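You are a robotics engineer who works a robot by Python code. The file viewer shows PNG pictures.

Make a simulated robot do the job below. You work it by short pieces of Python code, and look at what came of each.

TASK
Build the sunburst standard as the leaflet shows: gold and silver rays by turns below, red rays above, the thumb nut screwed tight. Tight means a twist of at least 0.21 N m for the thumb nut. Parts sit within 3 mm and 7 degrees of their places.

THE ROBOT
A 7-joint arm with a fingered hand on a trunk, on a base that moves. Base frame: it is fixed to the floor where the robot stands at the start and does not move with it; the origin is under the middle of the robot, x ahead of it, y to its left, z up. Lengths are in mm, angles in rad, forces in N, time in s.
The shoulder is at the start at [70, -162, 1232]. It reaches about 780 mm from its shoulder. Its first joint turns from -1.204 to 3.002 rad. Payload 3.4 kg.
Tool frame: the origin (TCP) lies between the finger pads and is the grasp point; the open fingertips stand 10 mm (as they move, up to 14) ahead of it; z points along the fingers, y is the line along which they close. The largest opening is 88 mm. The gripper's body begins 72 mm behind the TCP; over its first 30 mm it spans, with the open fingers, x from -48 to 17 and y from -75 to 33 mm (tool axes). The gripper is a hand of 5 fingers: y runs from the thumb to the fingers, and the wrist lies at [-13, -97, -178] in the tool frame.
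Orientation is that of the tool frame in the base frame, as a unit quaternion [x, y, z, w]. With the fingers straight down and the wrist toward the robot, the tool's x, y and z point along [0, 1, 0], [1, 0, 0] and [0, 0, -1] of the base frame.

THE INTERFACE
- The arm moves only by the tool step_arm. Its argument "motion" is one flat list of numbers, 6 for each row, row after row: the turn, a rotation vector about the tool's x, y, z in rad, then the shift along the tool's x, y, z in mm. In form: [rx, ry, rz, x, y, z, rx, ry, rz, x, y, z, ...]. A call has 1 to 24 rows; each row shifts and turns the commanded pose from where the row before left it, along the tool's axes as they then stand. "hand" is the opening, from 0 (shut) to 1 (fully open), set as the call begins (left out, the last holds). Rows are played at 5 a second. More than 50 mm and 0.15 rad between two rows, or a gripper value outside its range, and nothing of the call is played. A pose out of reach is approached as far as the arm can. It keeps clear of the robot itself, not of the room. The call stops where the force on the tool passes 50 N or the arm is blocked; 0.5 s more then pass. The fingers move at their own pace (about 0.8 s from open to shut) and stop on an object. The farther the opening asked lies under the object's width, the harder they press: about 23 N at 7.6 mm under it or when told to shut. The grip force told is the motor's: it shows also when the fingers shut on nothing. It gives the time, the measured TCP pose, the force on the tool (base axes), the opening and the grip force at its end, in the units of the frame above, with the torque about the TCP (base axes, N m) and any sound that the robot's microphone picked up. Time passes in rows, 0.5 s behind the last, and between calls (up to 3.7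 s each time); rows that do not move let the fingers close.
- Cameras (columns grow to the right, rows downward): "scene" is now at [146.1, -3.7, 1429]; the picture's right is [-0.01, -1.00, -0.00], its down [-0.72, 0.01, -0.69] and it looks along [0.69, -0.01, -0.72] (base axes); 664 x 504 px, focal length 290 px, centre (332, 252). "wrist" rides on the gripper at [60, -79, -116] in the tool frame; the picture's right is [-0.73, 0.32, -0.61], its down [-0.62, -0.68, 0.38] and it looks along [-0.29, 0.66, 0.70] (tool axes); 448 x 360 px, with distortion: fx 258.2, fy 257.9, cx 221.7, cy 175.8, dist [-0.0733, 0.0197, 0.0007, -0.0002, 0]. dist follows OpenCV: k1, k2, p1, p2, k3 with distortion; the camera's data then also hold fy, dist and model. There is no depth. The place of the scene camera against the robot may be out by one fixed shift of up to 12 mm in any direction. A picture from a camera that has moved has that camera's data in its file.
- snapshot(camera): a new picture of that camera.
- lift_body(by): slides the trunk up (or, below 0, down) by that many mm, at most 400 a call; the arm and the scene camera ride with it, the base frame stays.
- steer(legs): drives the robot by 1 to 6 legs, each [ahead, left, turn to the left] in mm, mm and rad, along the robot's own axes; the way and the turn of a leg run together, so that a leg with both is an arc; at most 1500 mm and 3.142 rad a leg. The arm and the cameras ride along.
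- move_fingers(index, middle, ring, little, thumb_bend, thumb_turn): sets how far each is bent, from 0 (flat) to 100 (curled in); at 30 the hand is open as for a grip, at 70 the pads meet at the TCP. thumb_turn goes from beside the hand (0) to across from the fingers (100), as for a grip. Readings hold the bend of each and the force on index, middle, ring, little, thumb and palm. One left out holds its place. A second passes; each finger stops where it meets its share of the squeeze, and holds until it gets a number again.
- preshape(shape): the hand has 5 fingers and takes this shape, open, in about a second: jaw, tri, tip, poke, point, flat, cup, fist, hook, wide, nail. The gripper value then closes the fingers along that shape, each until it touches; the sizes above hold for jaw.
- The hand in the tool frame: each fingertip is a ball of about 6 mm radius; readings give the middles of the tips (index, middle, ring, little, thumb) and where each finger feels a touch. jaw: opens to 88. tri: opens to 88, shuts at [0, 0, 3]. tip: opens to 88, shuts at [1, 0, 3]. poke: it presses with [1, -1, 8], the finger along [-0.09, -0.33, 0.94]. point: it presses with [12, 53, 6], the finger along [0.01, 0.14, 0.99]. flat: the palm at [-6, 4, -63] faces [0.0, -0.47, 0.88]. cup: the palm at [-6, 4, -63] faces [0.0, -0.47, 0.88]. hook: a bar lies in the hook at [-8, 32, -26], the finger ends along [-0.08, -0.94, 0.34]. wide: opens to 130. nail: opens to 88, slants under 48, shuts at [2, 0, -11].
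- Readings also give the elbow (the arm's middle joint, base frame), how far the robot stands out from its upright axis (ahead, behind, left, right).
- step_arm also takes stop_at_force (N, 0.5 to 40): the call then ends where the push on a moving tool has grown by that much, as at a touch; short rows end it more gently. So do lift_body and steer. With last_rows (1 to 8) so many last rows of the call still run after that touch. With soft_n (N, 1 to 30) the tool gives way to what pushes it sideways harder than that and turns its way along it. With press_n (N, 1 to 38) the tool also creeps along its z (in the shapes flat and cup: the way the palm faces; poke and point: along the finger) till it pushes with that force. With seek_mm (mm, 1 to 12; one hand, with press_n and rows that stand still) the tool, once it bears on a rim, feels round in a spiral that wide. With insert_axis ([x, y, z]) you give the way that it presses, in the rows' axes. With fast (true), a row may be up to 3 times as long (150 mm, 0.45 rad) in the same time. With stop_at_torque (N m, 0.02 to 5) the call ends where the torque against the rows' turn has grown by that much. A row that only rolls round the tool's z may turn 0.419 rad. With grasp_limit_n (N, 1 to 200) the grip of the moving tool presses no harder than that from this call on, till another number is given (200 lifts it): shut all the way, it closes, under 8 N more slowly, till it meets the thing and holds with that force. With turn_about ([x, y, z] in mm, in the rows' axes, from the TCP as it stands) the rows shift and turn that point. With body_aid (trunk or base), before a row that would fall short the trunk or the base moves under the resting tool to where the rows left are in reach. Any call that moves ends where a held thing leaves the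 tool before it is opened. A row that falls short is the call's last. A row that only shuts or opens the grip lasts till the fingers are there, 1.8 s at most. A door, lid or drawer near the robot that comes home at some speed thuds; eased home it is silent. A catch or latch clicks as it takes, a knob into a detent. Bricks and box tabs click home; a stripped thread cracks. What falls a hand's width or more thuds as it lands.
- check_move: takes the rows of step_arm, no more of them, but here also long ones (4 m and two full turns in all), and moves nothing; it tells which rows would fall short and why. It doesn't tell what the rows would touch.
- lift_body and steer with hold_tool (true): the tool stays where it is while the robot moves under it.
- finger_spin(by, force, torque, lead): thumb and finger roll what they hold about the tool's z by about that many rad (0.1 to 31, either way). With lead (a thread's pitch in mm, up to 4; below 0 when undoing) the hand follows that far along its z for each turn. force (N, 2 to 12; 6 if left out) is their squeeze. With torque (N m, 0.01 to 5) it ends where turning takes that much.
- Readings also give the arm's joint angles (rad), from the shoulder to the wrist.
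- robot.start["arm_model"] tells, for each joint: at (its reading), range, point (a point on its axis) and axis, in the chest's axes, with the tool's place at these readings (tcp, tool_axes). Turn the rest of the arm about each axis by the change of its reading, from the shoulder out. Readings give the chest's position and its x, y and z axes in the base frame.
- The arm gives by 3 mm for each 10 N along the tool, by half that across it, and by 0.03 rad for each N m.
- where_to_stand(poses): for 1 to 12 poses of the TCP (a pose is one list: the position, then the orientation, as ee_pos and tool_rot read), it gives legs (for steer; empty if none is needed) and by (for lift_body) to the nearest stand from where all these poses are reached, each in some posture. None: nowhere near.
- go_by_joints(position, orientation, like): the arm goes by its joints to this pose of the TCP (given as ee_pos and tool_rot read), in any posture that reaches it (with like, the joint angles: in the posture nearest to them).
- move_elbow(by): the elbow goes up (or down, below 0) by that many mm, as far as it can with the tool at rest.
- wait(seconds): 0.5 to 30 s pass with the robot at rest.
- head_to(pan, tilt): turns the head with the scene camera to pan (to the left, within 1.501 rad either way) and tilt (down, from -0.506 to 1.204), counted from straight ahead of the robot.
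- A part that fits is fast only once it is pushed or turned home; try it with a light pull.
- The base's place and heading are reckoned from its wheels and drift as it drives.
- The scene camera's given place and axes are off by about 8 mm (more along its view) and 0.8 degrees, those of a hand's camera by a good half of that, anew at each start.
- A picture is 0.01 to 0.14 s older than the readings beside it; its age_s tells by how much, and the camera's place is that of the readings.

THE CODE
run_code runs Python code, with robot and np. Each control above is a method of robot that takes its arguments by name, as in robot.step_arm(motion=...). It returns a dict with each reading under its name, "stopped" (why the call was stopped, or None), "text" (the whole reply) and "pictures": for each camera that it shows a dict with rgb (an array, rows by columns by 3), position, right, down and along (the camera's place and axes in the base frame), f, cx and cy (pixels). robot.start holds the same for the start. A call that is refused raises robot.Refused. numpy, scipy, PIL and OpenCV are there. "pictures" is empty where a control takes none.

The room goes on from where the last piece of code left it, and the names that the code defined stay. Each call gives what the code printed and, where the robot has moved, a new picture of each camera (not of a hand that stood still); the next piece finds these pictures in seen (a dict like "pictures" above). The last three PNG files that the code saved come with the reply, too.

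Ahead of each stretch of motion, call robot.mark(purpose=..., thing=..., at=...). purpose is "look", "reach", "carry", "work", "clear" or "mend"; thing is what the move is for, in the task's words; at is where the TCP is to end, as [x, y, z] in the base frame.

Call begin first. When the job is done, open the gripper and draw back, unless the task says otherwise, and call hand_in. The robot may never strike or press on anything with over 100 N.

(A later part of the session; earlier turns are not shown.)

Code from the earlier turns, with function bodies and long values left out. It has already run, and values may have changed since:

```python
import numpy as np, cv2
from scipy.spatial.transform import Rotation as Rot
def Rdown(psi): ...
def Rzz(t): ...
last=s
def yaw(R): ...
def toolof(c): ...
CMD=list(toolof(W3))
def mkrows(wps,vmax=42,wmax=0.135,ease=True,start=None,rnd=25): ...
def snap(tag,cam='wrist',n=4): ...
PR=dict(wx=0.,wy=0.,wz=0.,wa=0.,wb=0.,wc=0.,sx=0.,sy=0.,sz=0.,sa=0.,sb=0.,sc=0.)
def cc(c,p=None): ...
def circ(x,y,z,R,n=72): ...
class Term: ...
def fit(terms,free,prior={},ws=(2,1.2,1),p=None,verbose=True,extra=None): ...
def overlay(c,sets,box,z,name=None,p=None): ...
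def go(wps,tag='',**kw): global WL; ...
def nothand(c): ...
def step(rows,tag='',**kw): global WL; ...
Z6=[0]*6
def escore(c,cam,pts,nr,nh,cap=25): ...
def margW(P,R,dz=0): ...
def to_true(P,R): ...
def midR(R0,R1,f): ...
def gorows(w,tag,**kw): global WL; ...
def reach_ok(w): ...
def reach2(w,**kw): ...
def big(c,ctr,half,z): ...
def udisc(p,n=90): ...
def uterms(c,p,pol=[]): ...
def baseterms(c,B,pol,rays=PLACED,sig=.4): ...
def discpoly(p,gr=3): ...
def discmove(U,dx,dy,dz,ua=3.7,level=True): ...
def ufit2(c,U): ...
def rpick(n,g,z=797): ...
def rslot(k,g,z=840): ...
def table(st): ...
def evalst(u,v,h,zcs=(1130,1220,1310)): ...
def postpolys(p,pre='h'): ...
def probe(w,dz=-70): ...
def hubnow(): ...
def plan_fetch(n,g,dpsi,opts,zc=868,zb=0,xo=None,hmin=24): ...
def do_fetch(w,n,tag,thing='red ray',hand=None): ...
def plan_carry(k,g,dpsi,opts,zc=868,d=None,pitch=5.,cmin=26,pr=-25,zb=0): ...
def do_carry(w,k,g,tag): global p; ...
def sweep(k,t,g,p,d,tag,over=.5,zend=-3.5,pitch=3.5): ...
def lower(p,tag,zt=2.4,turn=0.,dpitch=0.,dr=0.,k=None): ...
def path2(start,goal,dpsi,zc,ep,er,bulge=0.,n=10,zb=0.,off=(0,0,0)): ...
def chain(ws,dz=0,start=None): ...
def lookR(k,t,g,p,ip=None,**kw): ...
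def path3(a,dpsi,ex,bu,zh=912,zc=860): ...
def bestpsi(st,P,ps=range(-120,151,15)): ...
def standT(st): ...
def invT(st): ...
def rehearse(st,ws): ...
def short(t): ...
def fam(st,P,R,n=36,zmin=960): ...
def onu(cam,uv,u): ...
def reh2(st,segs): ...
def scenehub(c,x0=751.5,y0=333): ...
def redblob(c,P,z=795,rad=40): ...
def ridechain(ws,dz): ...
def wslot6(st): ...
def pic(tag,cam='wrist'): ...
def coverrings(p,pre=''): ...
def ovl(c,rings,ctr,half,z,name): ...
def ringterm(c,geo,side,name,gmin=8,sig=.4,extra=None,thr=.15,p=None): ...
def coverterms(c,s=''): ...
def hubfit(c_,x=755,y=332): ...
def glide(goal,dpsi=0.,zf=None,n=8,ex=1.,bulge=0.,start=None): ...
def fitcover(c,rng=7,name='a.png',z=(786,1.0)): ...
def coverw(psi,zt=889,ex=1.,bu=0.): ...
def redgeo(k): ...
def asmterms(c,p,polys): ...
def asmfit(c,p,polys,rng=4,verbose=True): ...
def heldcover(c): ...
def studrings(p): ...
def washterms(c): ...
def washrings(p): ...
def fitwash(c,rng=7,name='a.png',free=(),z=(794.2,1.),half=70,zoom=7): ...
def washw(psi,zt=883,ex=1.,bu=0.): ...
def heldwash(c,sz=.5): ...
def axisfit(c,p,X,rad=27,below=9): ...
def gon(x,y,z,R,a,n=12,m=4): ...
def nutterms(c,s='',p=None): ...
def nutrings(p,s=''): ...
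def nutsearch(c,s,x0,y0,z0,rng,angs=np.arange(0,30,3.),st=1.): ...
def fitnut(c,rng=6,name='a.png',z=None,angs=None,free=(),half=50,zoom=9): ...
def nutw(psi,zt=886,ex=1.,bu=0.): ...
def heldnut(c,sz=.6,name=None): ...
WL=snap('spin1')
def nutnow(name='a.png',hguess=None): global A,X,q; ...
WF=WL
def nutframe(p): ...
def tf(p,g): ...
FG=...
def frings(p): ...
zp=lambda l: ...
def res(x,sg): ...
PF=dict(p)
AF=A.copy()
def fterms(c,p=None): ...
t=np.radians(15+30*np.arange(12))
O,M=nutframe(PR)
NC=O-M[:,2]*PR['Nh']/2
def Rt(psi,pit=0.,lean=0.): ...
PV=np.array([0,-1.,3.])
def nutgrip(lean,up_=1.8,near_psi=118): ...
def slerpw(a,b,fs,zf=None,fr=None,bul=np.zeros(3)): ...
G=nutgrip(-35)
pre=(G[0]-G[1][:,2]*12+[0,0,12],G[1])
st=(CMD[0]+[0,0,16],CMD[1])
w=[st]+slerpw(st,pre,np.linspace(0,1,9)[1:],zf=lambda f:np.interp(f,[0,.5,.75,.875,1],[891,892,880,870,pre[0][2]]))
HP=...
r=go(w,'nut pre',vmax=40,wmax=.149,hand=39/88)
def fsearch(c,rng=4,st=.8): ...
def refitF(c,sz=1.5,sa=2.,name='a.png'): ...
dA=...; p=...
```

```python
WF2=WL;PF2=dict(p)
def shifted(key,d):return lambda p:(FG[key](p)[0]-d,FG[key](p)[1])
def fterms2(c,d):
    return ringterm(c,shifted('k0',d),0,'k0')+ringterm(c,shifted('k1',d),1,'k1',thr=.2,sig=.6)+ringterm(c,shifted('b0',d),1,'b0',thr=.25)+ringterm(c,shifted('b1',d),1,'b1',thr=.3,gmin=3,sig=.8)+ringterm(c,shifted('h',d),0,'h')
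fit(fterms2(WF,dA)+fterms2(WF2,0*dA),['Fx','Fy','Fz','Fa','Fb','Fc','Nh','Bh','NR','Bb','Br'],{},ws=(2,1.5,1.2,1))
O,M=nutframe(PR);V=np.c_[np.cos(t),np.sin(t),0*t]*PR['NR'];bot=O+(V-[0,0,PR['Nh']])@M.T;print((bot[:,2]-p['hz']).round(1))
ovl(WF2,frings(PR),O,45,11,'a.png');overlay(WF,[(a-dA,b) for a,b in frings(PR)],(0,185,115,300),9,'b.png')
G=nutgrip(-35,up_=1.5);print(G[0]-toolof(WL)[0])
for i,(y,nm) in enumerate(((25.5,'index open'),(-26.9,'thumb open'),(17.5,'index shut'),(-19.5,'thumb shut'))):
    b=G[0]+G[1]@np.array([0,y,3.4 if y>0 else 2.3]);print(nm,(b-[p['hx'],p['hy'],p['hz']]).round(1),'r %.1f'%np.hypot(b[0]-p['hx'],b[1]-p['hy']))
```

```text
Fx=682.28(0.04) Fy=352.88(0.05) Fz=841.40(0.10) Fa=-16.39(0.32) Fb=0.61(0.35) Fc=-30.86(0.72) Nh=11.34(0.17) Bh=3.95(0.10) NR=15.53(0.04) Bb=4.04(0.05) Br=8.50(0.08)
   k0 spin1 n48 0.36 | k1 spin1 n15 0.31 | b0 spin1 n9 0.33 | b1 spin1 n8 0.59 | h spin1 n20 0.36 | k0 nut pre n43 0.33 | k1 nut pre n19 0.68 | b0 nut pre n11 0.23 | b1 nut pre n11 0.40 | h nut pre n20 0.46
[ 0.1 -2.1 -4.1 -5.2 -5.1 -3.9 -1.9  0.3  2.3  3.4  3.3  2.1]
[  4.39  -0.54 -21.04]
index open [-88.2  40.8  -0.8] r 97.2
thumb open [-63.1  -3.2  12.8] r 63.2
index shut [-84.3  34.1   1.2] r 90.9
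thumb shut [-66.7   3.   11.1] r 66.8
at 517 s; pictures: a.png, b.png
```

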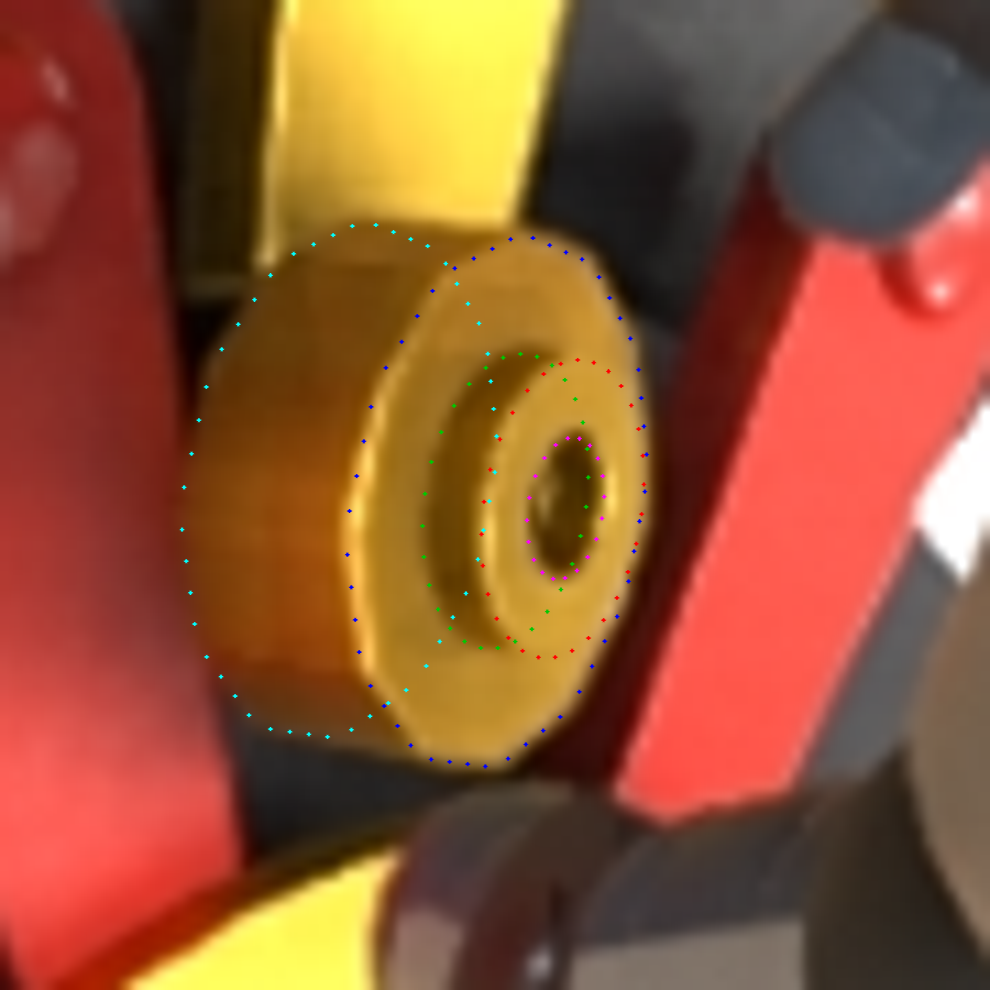

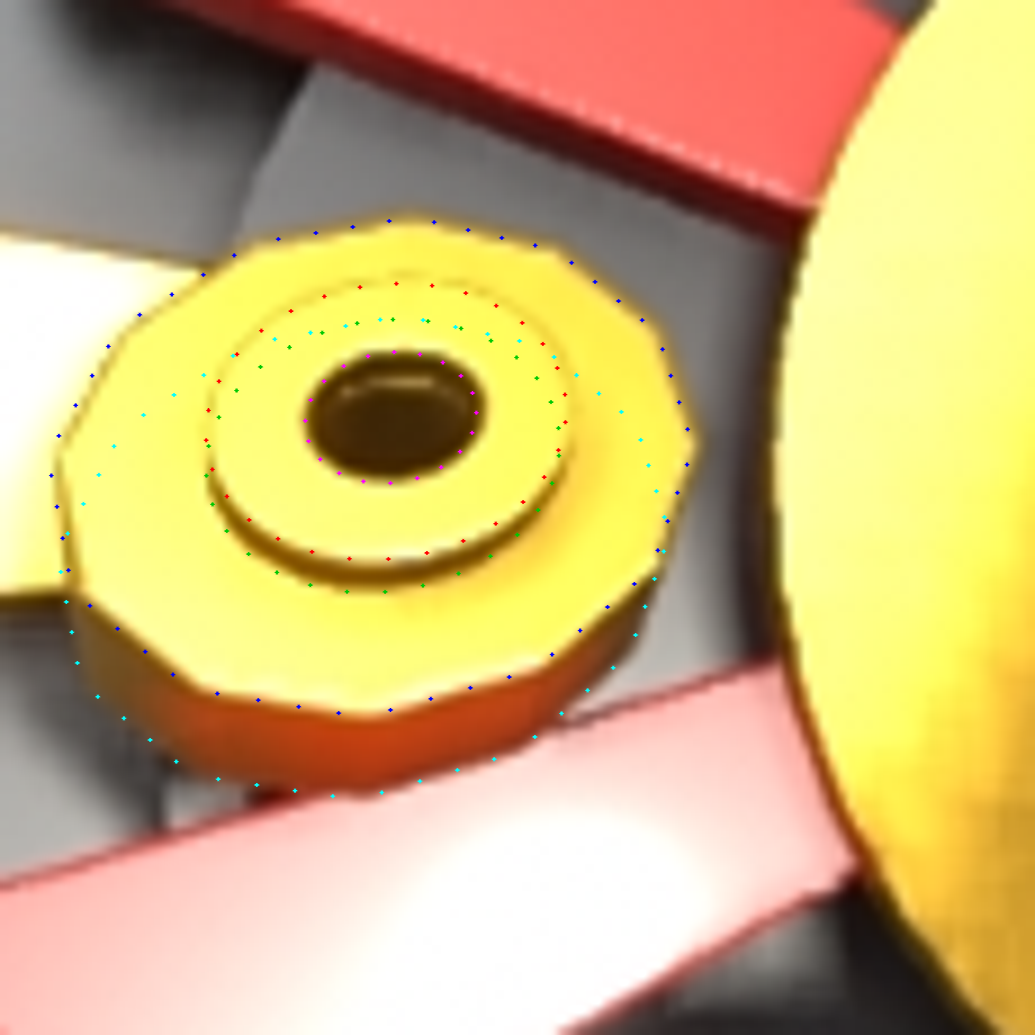

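```python
PR.update(NR=15.95,Nh=11.5,Bh=4.0,Br=8.8,Bb=4.25,Fx=683.9,Fy=355.4,Fz=838.4)
fit(fterms2(WF2,0*dA),['Fx','Fy','Fz','Fa','Fb','Fc','Nh','Bh','NR'],{'Fz':(838.6,.15),'Fa':(-16.2,.7),'Fb':(1,1)},ws=(2,1.5,1.2,1))
G=nutgrip(-35,up_=1.9);c=to_true(*G);print(c[0]-CMD[0])
back=-G[1][:,2]
w=[(c[0]+back*8+[0,0,7],midR(CMD[1],c[1],.7)),(c[0]+back*5+[0,0,3],c[1]),(c[0]+back*2+[0,0,1],c[1]),(c[0],c[1])]
r=gorows(w,'nut in',stop_at_force=2.5);print(r.get('touch'),last['fingertips']);refitF(WL,sz=1.)
```

```text
Fx=683.52(0.09) Fy=355.15(0.13) Fz=838.58(0.15) Fa=-16.59(0.34) Fb=0.69(0.43) Fc=-30.25(1.15) Nh=11.44(0.20) Bh=3.88(0.12) NR=16.10(0.08)
   k0 nut pre n42 0.22 | k1 nut pre n19 0.41 | b0 nut pre n11 0.07 | b1 nut pre n11 0.15 | h nut pre n20 0.37
[  5.63   1.81 -23.5 ]
t 518.6 stop None pos [679.1, 354.4, 837.2] psi_b 136.2 F [0.0, 0.4, 0.0] M [0.0, -0.02, 0.02] w 39.3 ff 0.1 fingers [0.0, 0.0, 0.1, 0.1, 0.0, 0.1] 
  q [1.354, 0.272, -1.766, 1.152, 1.3, -0.709, -0.592] chest z 1174.9 
  true [680.49 354.33 837.43] tips [0.0, 25.5, 3.4] [-0.3, -26.9, 2.0]
  err [ 1.87 -1.1   0.38]
None [[0.0, 25.5, 3.4], [-7.6, -3.4, -39.3], [-20.2, -6.2, -46.7], [-30.9, -7.4, -51.8], [-0.3, -26.9, 2.0]]
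Fx=683.24(0.24) Fy=354.24(0.41) Fz=839.54(0.40) Fa=-15.44(0.38) Fb=0.41(0.52) Fc=-31.85(1.18)
   k0 nut in n29 0.28 | k1 nut in n15 0.63 | b0 nut in n12 0.17 | b1 nut in n14 0.13 | h nut in n20 0.70
knurl centre in tool [ 0.39 -1.87  4.23] axis in tool [-0.56 -0.02 -0.83]
at 519 s; pictures: scene, wrist, a.png
```

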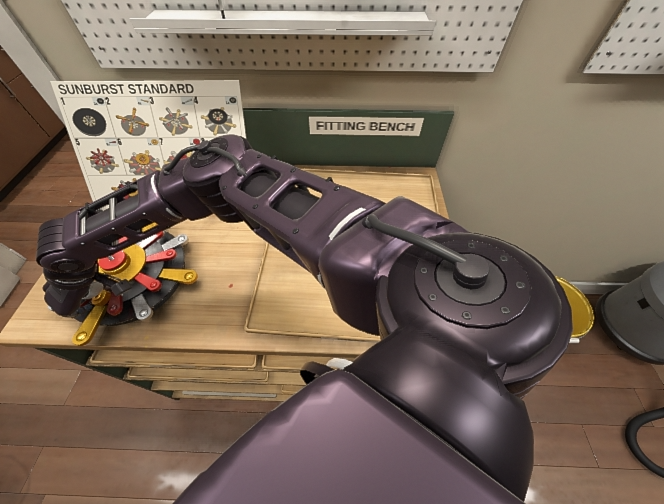

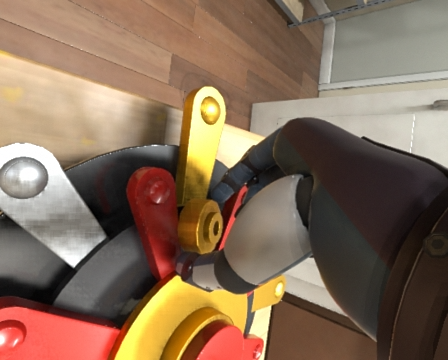

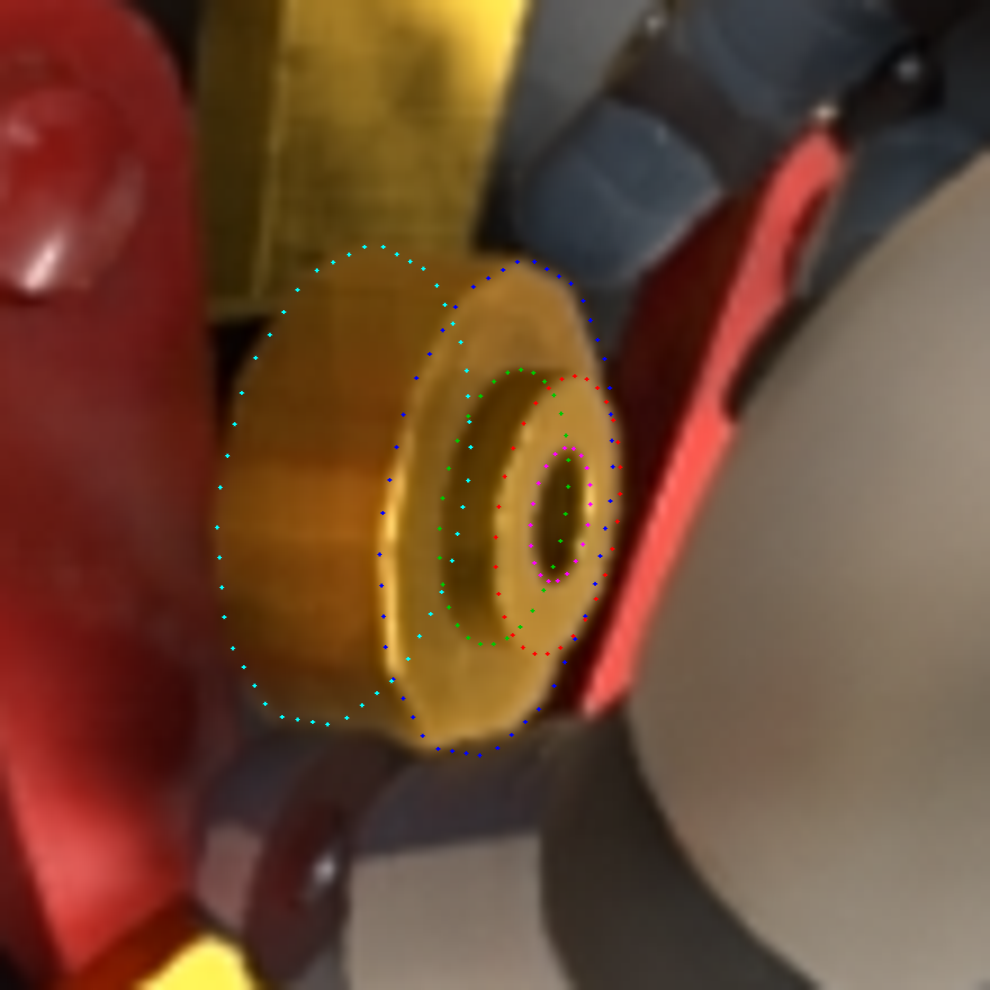

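```python
r=step([Z6]*5,'nut shut2',hand=0.,grasp_limit_n=7);print(r.get('touch'),last['fingertips'],r['bend']);refitF(WL,sz=1.,sa=3)
```

```text
t 520.5 stop None pos [679.2, 354.2, 837.2] psi_b 136.2 F [0.2, 0.5, 0.0] M [0.02, 0.02, -0.01] w 24.6 ff 7.0 fingers [6.2, 0.1, 0.1, 0.1, 6.2, 0.1] 
  q [1.354, 0.272, -1.766, 1.15, 1.302, -0.709, -0.593] chest z 1174.9 
  true [680.6  354.23 837.34] tips [-0.5, 18.1, 3.4] [-0.5, -20.0, 1.8]
[[0.0, 14.3, 4.3], None, None, None, [1.0, -13.9, 2.3]] [[-0.5, 18.1, 3.4], [-6.3, -2.7, -48.0], [-20.6, -5.7, -53.5], [-30.7, -5.9, -58.9], [-0.5, -20.0, 1.8]] [58.0, 100.0, 100.0, 100.0, 58.0, 100.0]
Fx=681.88(0.27) Fy=354.42(0.47) Fz=840.10(0.46) Fa=-14.79(0.43) Fb=-0.02(0.65) Fc=-31.99(1.53)
   k0 nut shut2 n19 0.25 | k1 nut shut2 n13 0.41 | b0 nut shut2 n10 0.19 | b1 nut shut2 n12 0.18 | h nut shut2 n20 0.56
knurl centre in tool [ 0.96 -1.02  2.99] axis in tool [-0.55 -0.02 -0.83]
at 521 s; pictures: scene, wrist, a.png
```

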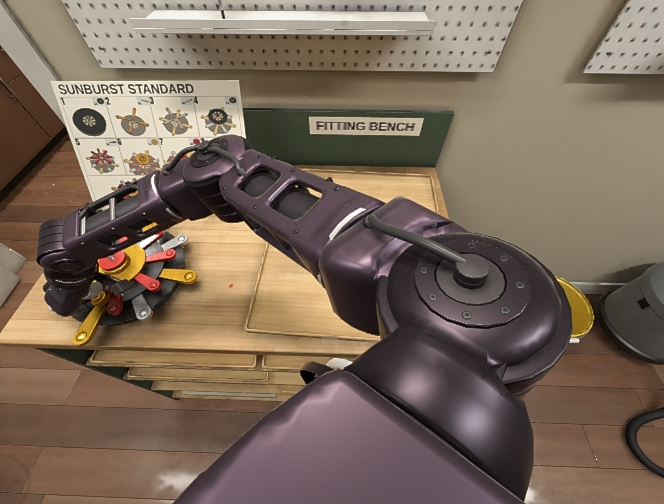

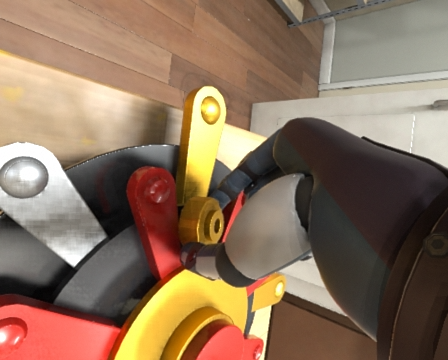

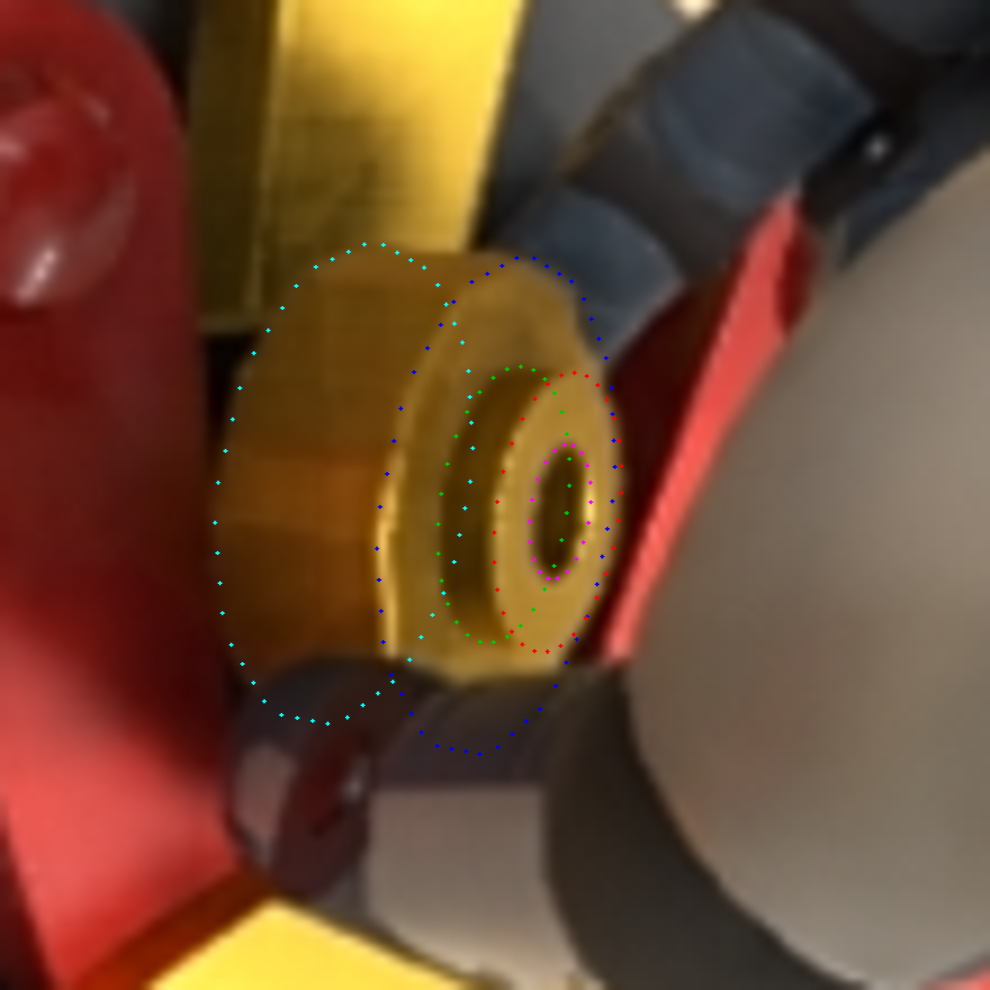

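```python
CMD[:]=toolof(WL);O,M=nutframe(PR);P,R=CMD
NINF=(R.T@(O-P),R.T@M)   # nut frame in the tool
PV=np.array([.5,-1.,3.])
RIM0=np.array([785.9,18.4,795.]);rpsi=-17.2;RN=np.array([-np.sin(np.radians(rpsi)),np.cos(np.radians(rpsi)),0])
def eul(R):
    a=Rot.from_matrix(Rdown(0).T@R).as_euler('ZXY',degrees=True);return -a[0],a[1],a[2]
print(eul(R),np.abs(Rt(*eul(R))-R).max())
def atpv(X,R):return X-R@PV,R
e0=np.array(eul(R));e1=np.array([rpsi,0,42.]);X0=P+R@PV+[-4,0,24];X1=RIM0+RN*24+[0,0,27]
w=[(P+[-1,0,7],R),(P+[-4,0,24],R)]
for f in np.linspace(0,1,11)[1:]:
    X_=X0+(X1-X0)*f**1.25+np.array([-25,0,0])*np.sin(np.pi*f);X_[2]=np.interp(f,[0,.2,.6,.9,1],[X0[2],880,878,842,X1[2]])
    e=e0+(e1-e0)*np.array([f,min(1,1.4*f),f]);w.append(atpv(X_,Rt(*e)))
tail_=[atpv(RIM0+RN*s+[0,0,h],Rt(*e1)) for s,h in ((18,10),(0,12),(-26,12),(-26,0))]
print(len(mkrows(w,48,.149)[0]),reach_ok(w+tail_),[round(float(margW(P,R,0)),2) for P,R in w+tail_])
HP=np.array([[0,20,18],[0,-22,18],[0,-45,-15],[0,45,-25],[-42,10,-36],[-48,0,-60],[-20,-60,-60],[17,-57,-45],[60,-79,-116],[85,-79,-116],[-48,-75,-75]],float)
for P,R in w:
    X_=P+HP@R.T;r_=np.hypot(*(X_[:,:2]-AF[:2]).T);top=np.where(r_<12,867,np.where(r_<33,856,np.where(r_<62,838,np.where(r_<115,835,np.where(r_<170,822,795)))));print((X_[:,2]-top).round(0))
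```

```text
(np.float64(121.03694554445322), np.float64(14.137960655204822), np.float64(-25.815617744147886)) 5.551115123125783e-16
21 every row is in reach [0.68, 0.7, 0.64, 0.61, 0.63, 0.62, 0.62, 0.66, 0.61, 0.57, 0.56, 0.52, 0.56, 0.58, 0.57, 0.6]
[-11.  -4.  33.  33.  56.  82.  85.  55. 118. 134. 110.]
[  6.  13.  50.  50.  73.  99. 102.  72. 135. 151. 127.]
[ 16.  25.  60.  51.  82. 108. 112.  85. 182. 174. 135.]
[ 27.  34.  70.  64.  86. 113. 120. 111. 201. 196. 143.]
[ 27.  33.  82.  66.  82. 108. 130. 111. 207. 205. 149.]
[ 27.  44.  80.  64.  81. 105. 126. 111. 212. 213. 141.]
[ 27.  43.  77.  68.  88. 112. 147. 137. 215. 219. 159.]
[ 41.  42. 102.  81. 109. 131. 141. 136. 216. 223. 149.]
[ 30.  57.  88.  97.  92. 112. 122. 122. 204. 213. 126.]
[ 46.  46.  75.  83.  73.  91. 105. 109. 192. 204. 104.]
[ 34.  34.  61.  70.  54.  70.  87.  96. 179. 193.  83.]
[ 16.  16.  40.  47.  28.  41.  60.  74. 155. 172.  53.]
at 521 s; pictures: scene, wrist
```

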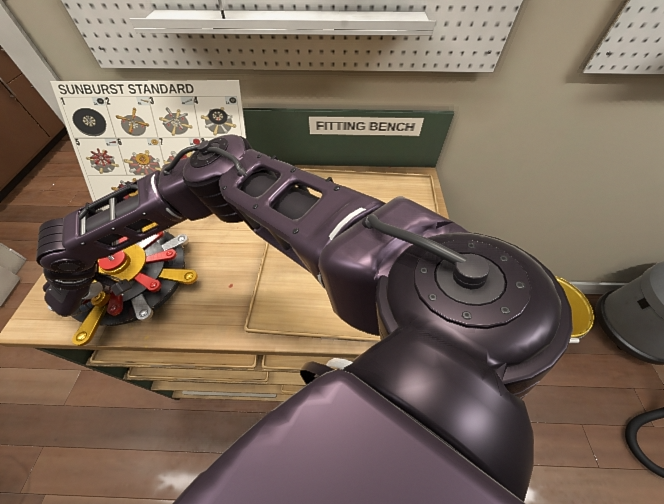

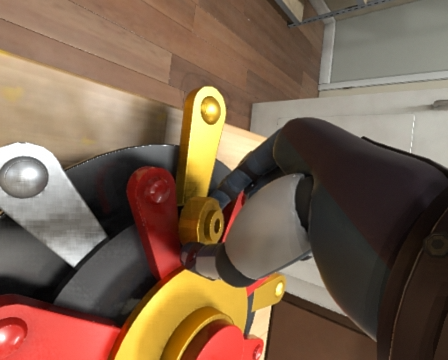

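```python
robot.mark(purpose='mend',thing='thumb nut',at=[float(x) for x in w[-1][0]])
r=go(w,'nut rim',vmax=46,wmax=.149,rnd=10);print(r.get('touch'))
def setF(O,M):
    ax=M[:,2];rv=np.cross([0,0,1.],ax);s=np.linalg.norm(rv);rv=rv/s*np.arctan2(s,ax[2]);Q=Rot.from_rotvec(rv).as_matrix().T@M
    PR.update(Fx=O[0],Fy=O[1],Fz=O[2],Fa=np.degrees(rv[0]),Fb=np.degrees(rv[1]),Fc=np.degrees(np.arctan2(Q[1,0],Q[0,0])))
P,R=toolof(WL);setF(P+R@NINF[0],R@NINF[1]);refitF(WL,sz=.7,sa=3)
O,M=nutframe(PR);print('tilt',np.degrees(np.arccos(M[2,2])))
RD=np.array([np.cos(np.radians(rpsi)),np.sin(np.radians(rpsi)),0]);ss=np.arange(-150,151,4.)[:,None]
overlay(WL,[(RIM0+RD*ss+RN*2.8,(255,0,0)),(RIM0+RD*ss-RN*2.8,(0,0,255)),(RIM0+RD*ss-RN*2.8-[0,0,9],(0,255,255))],(0,0,448,360),3,'b.png')
```

```text
t 525.9 stop None pos [793.2, 38.6, 822.4] psi_b -1.7 F [0.1, -0.8, -0.7] M [0.01, 0.02, 0.02] w 24.5 ff 7.2 fingers [6.0, 0.0, 0.0, 0.1, 6.0, 0.0] 
  q [0.639, 1.215, -1.293, 1.916, -0.058, -0.909, 2.663] chest z 1173.9 
  true [791.8   39.05 821.54] err [-1.44  0.3  -2.35] rot mrad [ 3.36 -4.29  3.64] tips [-0.5, 18.1, 3.4] [-0.5, -20.0, 1.8]
[[0.5, 15.5, 4.5], None, None, None, [0.5, -14.7, 2.0]]
Fx=789.82(0.35) Fy=36.64(0.10) Fz=820.94(0.50) Fa=73.41(0.58) Fb=-20.40(1.25) Fc=-166.24(0.85)
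   k0 nut rim n13 0.35 | k1 nut rim n10 0.93 | b0 nut rim n7 0.91 | b1 nut rim n11 0.57 | h nut rim n18 0.37
knurl centre in tool [ 0.66 -1.34  3.24] axis in tool [-0.56  0.03 -0.83]
tilt 76.19266507689059
at 526 s; pictures: scene, wrist, a.png, b.png
```

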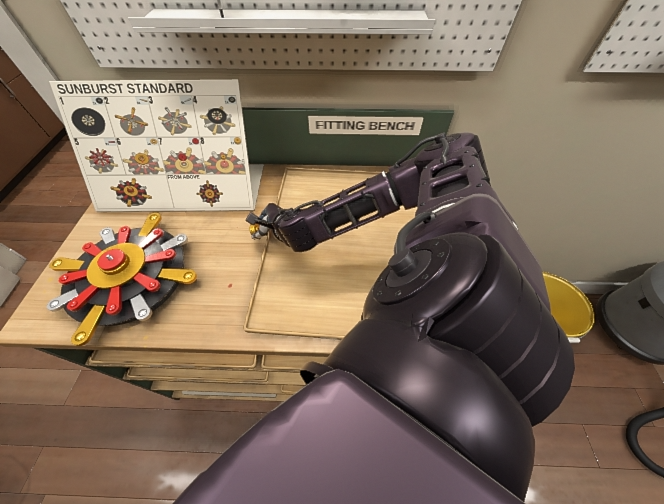

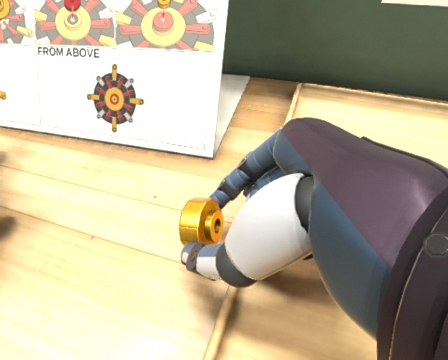

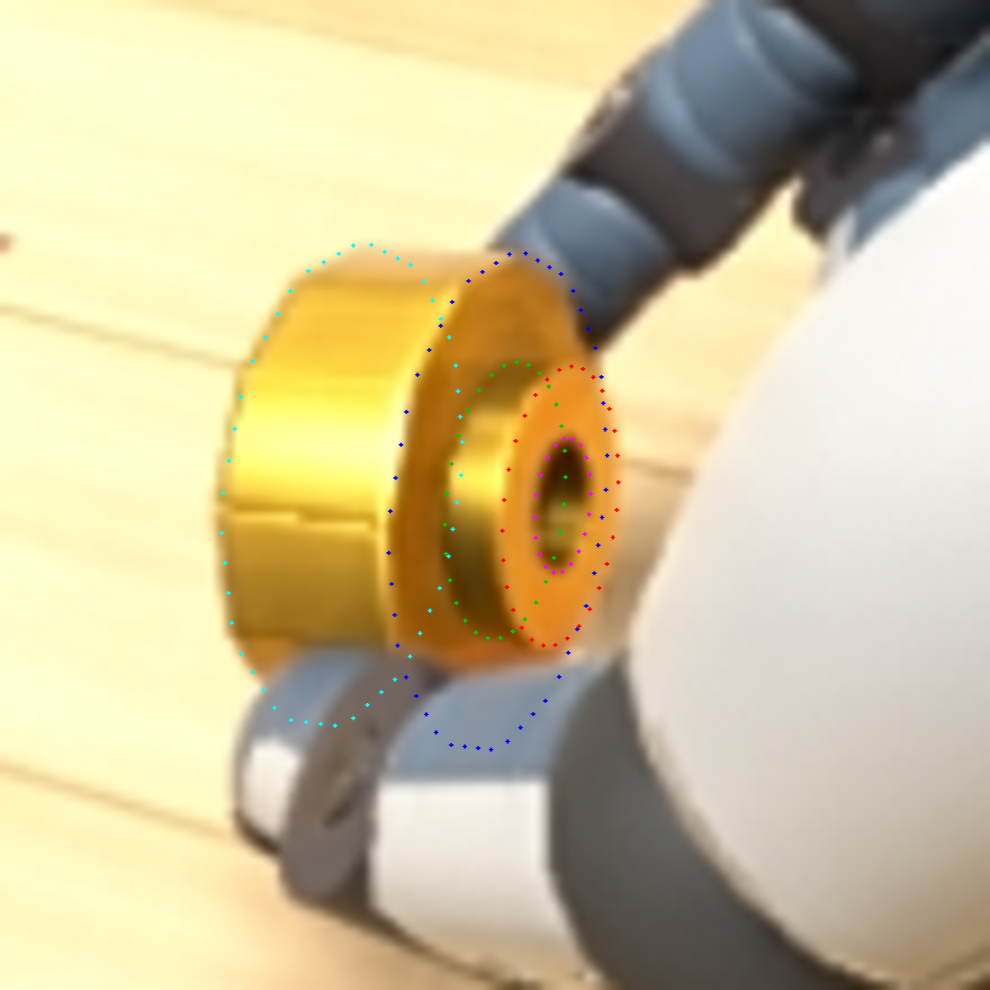

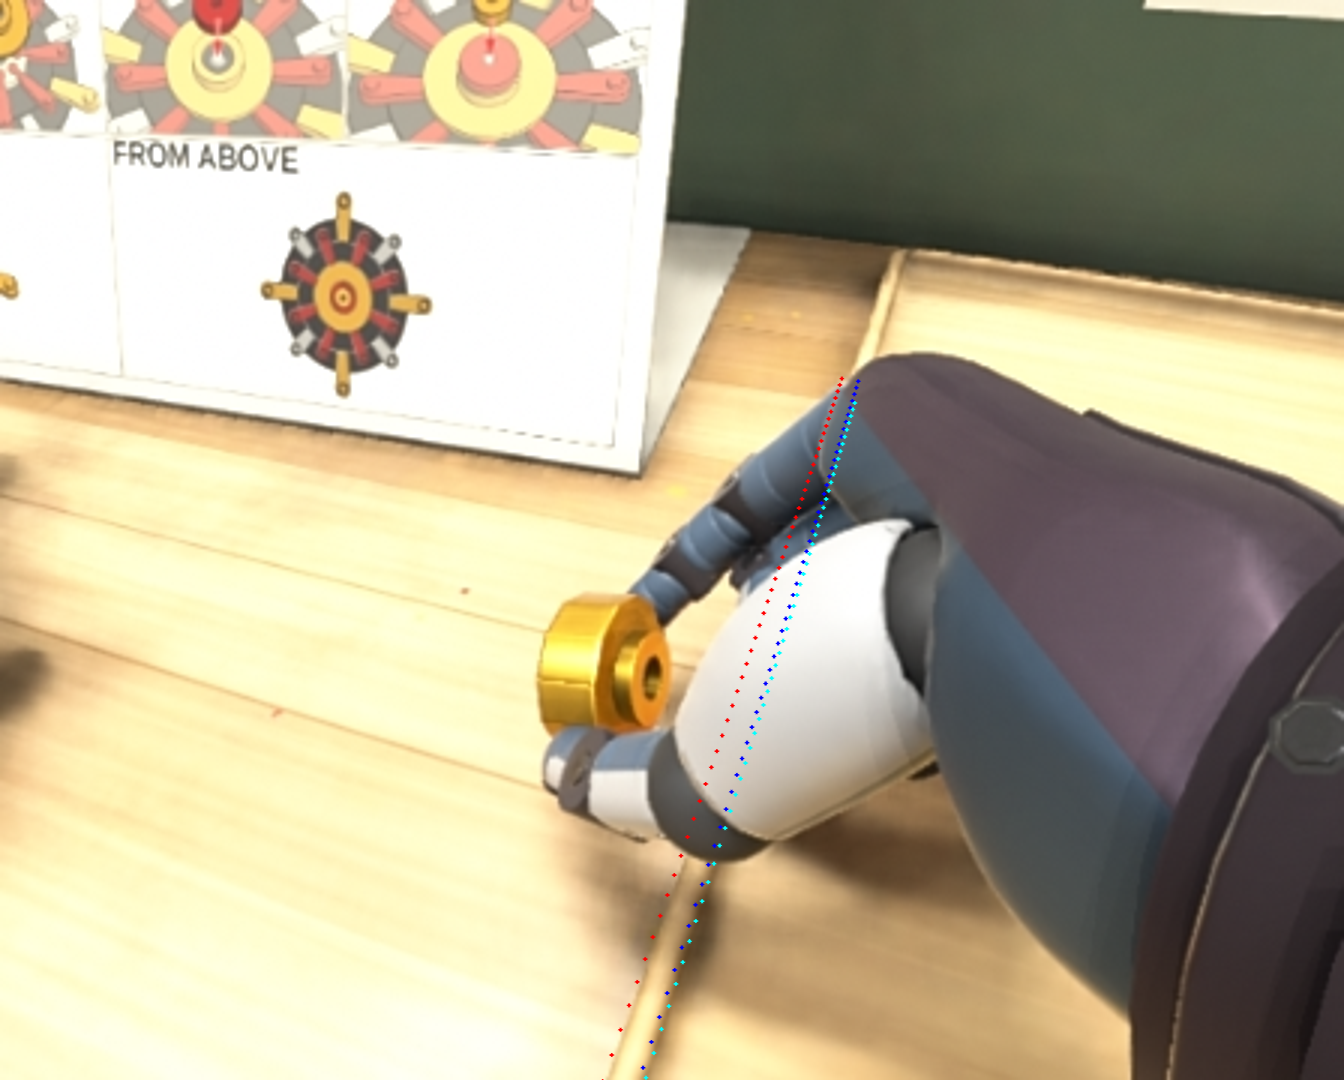

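```python
PV=np.array([.6,-1.2,3.2]);Rl=Rt(rpsi,0,42)
def rimpose(s,h,R=None):return atpv(RIM0+RN*s+[0,0,h],Rl if R is None else R)
c=to_true(*rimpose(16,10.3))
r=gorows([(CMD[0]+(c[0]-CMD[0])*np.array([fx,fx,fz]),midR(CMD[1],c[1],fx)) for fx,fz in ((.4,.45),(.8,.85),(1,1))],'nut rim2',stop_at_force=3)
def rimrel():
    P,R=toolof(WL);d=P+R@PV-RIM0;return d@RN,d[2]
print(rimrel(),r.get('touch'))
overlay(WL,[(RIM0+RD*ss+RN*2.8,(255,0,0)),(RIM0+RD*ss-RN*2.8,(0,0,255)),(RIM0+RD*ss-RN*2.8-[0,0,9],(0,255,255))],(100,100,360,360),4,'b.png')
big(snap('rim2','scene',4),toolof(WL)[0],45,11).save('a.png')
```

```text
t 527.1 stop None pos [792.3, 31.7, 808.4] psi_b -1.7 F [0.8, 0.2, -1.8] M [0.02, 0.03, -0.01] w 24.5 ff 7.3 fingers [5.9, 0.0, 0.1, 0.1, 6.0, 0.1] 
  q [0.602, 1.21, -1.293, 1.883, -0.105, -0.88, 2.702] chest z 1173.9 
  true [791.83  32.8  808.69] tips [-0.5, 18.1, 3.4] [-0.5, -20.0, 1.8]
  err [-0.63  2.24 -0.94]
(np.float64(18.103927875000508), np.float64(11.724350807265637)) [[0.1, 14.9, 4.3], None, None, None, [-0.3, -14.9, 1.6]]
at 527 s; pictures: scene, wrist, b.png, a.png
```

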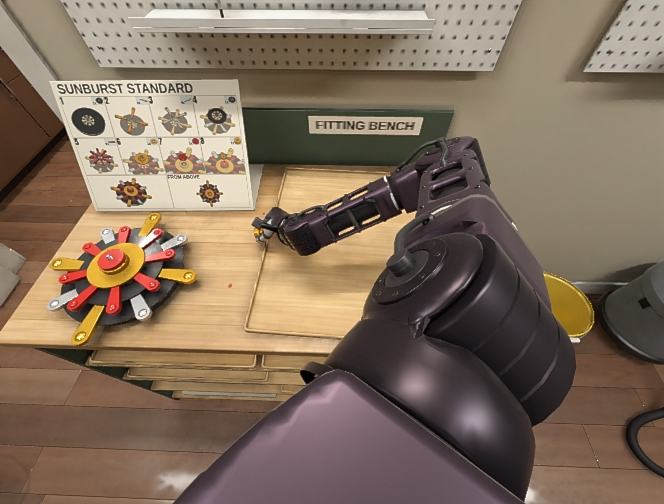

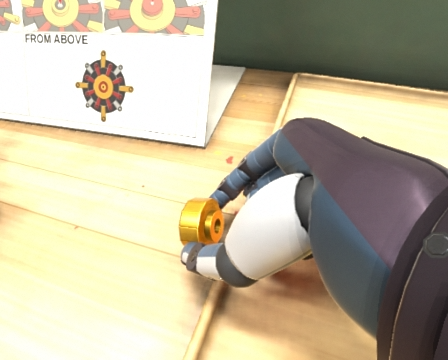

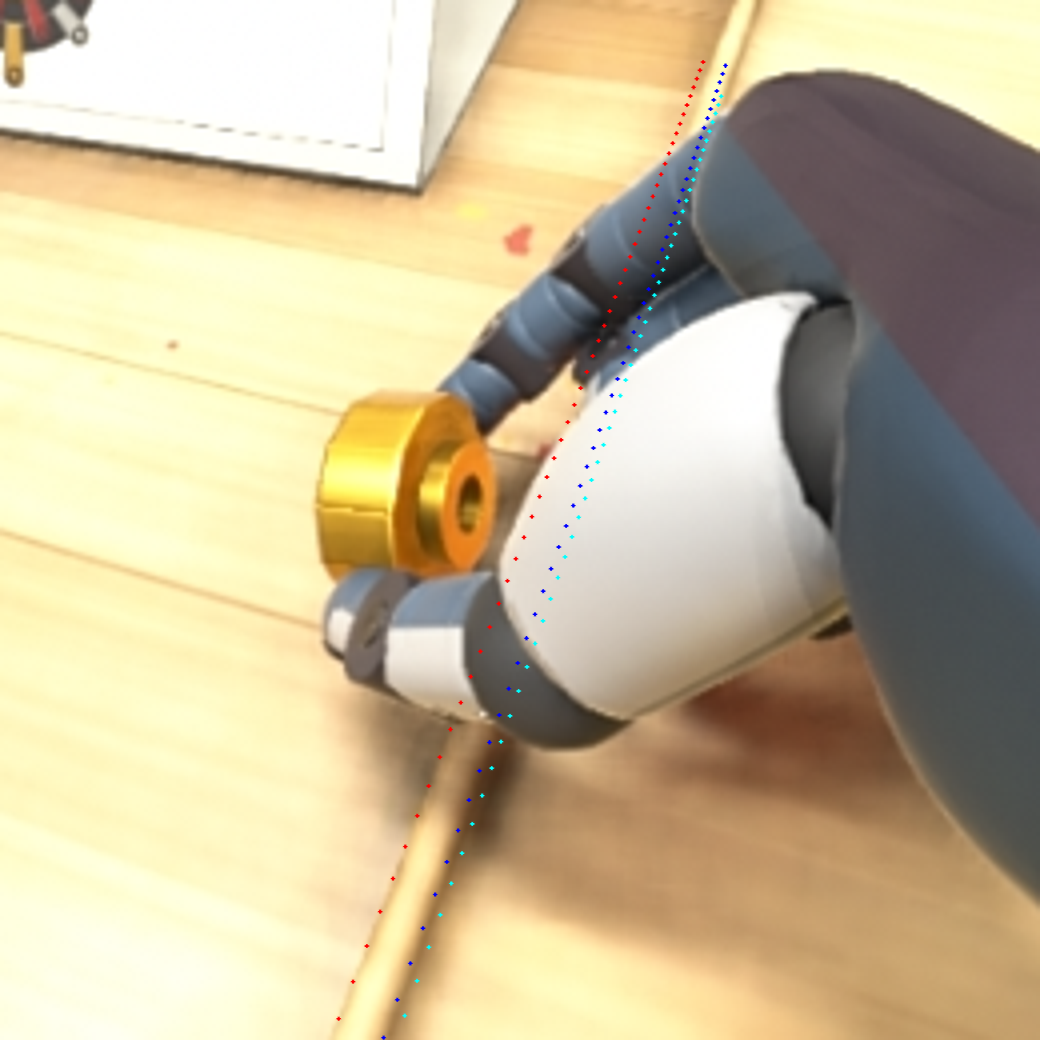

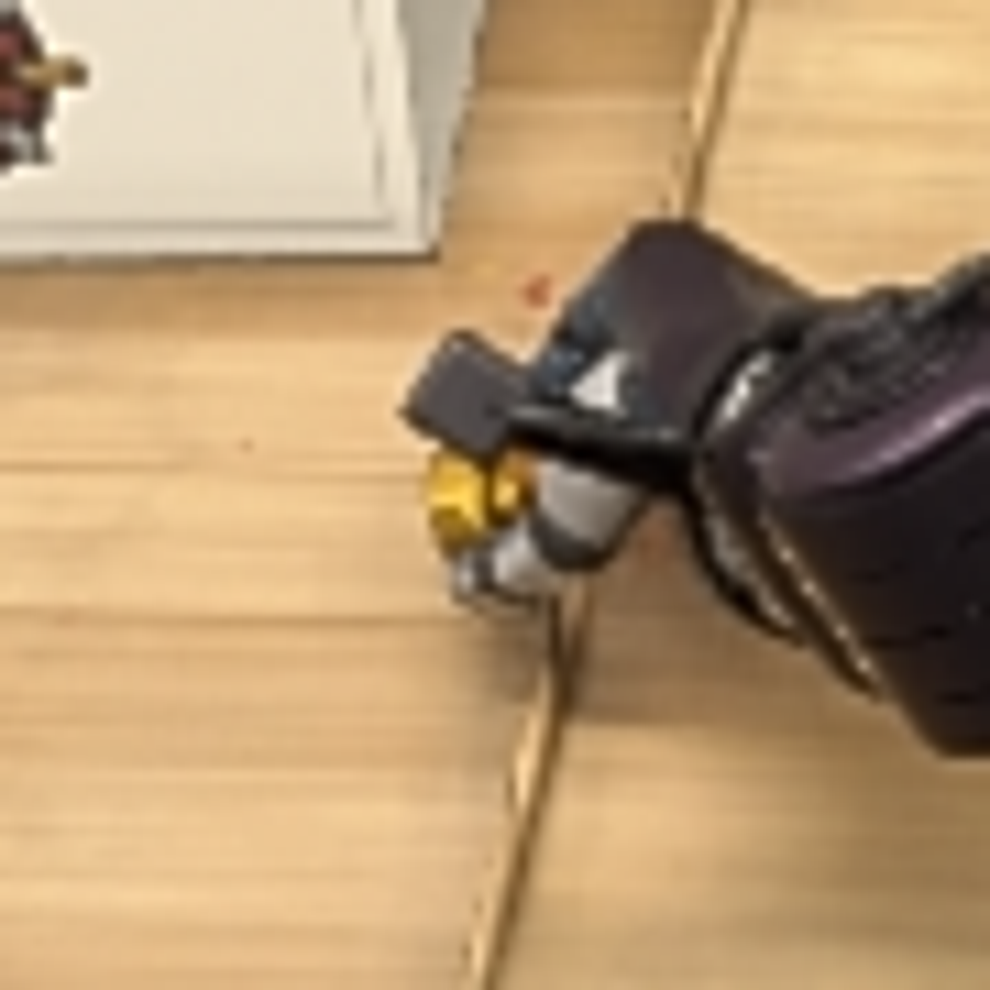

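```python
w=[to_true(*rimpose(s,h)) for s,h in ((14,10.5),(10.5,10.4),(7.5,11.6),(4.5,13.0),(1,13.2),(-3.5,13.2),(-8,13.2),(-13,13.3),(-19,13.5),(-25,13.5))]
r=gorows(w,'nut roll',stop_at_force=5);print(rimrel(),r.get('touch'),last['fingertips'])
ovl(WL,[],toolof(WL)[0],55,9,'a.png')
```

```text
t 529.6 stop None pos [776.3, -8.7, 809.3] psi_b -2.4 F [0.1, -0.1, -1.2] M [-0.01, -0.04, -0.01] w 24.4 ff 7.0 fingers [6.0, 0.1, 0.1, 0.0, 6.0, 0.1] 
  q [0.517, 1.325, -1.286, 1.963, -0.173, -0.857, 2.798] chest z 1173.9 
  true [777.11  -8.05 809.9 ] tips [-0.5, 18.1, 3.4] [-0.5, -20.0, 1.8]
  err [-2.41  2.5  -1.52]
(np.float64(-25.2739145955721), np.float64(12.924115544466872)) [[-0.8, 13.0, 3.4], None, None, None, [0.2, -14.5, 2.2]] [[-0.5, 18.1, 3.4], [-6.7, -1.8, -48.9], [-21.3, -4.4, -54.0], [-30.8, -4.5, -58.8], [-0.5, -20.0, 1.8]]
at 530 s; pictures: scene, wrist, a.png
```

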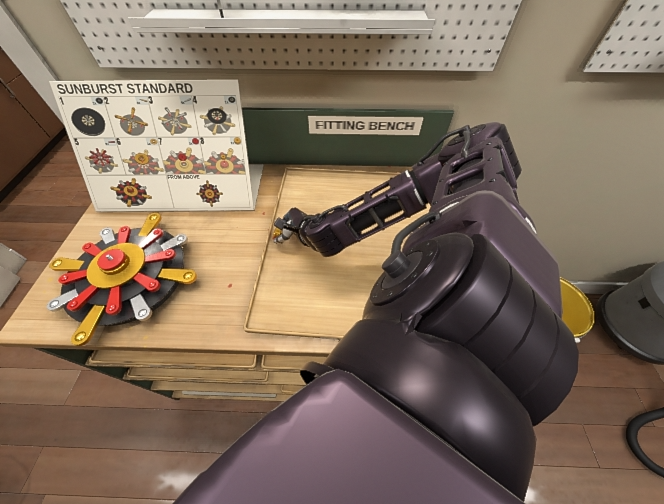

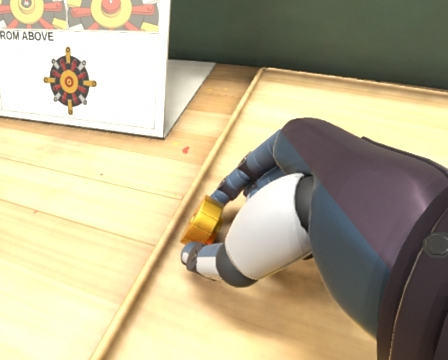

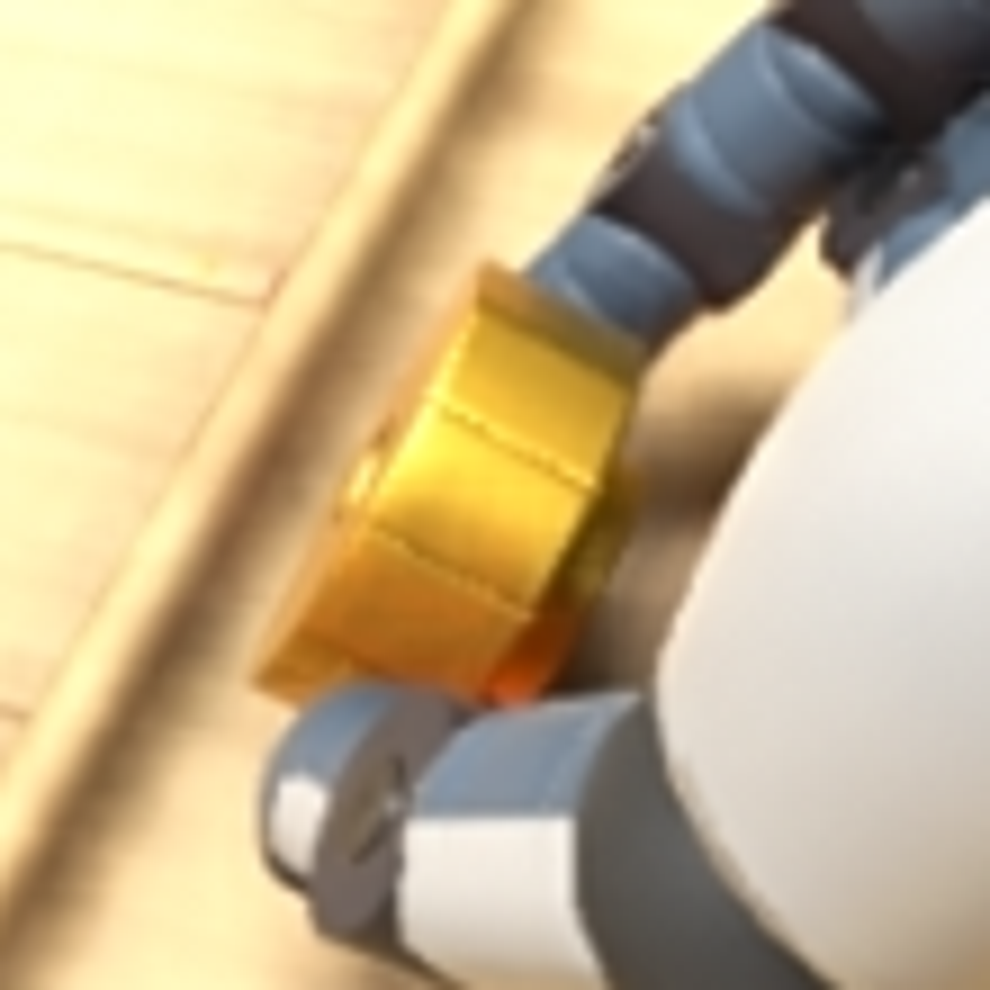

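```python
def nutpose_search(c,C0,M0,axis,ths,yaws=(0,),rng=2):
    cam=cc(c);nh=nothand(c);best=(-1,)
    for th in ths:
        for yw in yaws:
            M=Rzz(np.radians(yw))@Rot.from_rotvec(axis*np.radians(th)).as_matrix()@M0;O=C0+M[:,2]*PR['Nh']/2;setF(O,M)
            pts,nr=visedges(cam)
            for dx in np.arange(-rng,rng+.1,1.):
                for dy in np.arange(-rng,rng+.1,1.):
                    d=cam['right']*dx+cam['down']*dy;sc=escore(c,cam,pts+d,nr,nh)
                    if sc>best[0]:best=(sc,th,yw,O+d,M)
    setF(best[3],best[4]);return best[:3]
def visedges(cam):
    O,M=nutframe(PR);ax=M[:,2];out=[];outn=[]
    for key,sg in (('k0',1),('k1',-1)):
        a,n=FG[key](PR);v=cam['position']-a;vis=((v*n).sum(1)>0)|(sg*(v@ax)>0)
        out.append(a[vis]);outn.append((n+sg*ax)[vis]/np.sqrt(2))
    return np.vstack(out),np.vstack(outn)
P,R=toolof(WL);M0=R@NINF[1];C0=P+R@PV
print(nutpose_search(WL,C0,M0,R[:,1],np.arange(15,80,3.),yaws=(-8,-4,0,4,8)))
def fterms3(c):
    cam=cc(c);O,M=nutframe(PR);ax=M[:,2];T=[];nh=nothand(c)
    for key,sg in (('k0',1),('k1',-1)):
        a,n=FG[key](PR);v=cam['position']-a;vis=((v*n).sum(1)>0)|(sg*(v@ax)>12)
        if vis.sum()>3:T.append(Term(c,lambda p,cam,key=key,sg=sg,vis=vis:(FG[key](p)[0][vis],((FG[key](p)[1]+sg*nutframe(p)[1][:,2])/np.sqrt(2))[vis]),c['rgb'].astype(float),8,lambda i,o,e:nh(e),sig=.5,name=key))
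    return T
pri={k_:(PR[k_],s) for k_,s in (('Fx',1),('Fy',1),('Fz',1),('Fa',4),('Fb',4),('Fc',5))}
fit(fterms3(WL),list(pri),pri,ws=(2,1.5,1.2));O,M=nutframe(PR)
print('knurl centre in tool',R.T@(O-M[:,2]*PR['Nh']/2-P),'axis in tool',R.T@M[:,2],'tilt',np.degrees(np.arccos(M[2,2])));ovl(WL,frings(PR),O,45,11,'a.png')
```

```text
(np.float64(14.591355437130114), np.float64(33.0), -4)
Fx=773.00(0.80) Fy=-10.05(0.59) Fz=804.79(0.81) Fa=100.16(2.48) Fb=-42.35(2.25) Fc=-174.07(3.00)
   k0 nut roll n9 0.30 | k1 nut roll n10 0.60
knurl centre in tool [-0.53 -2.79  3.95] axis in tool [-0.92 -0.09 -0.39] tilt 108.74573830472951
at 530 s; pictures: a.png
```

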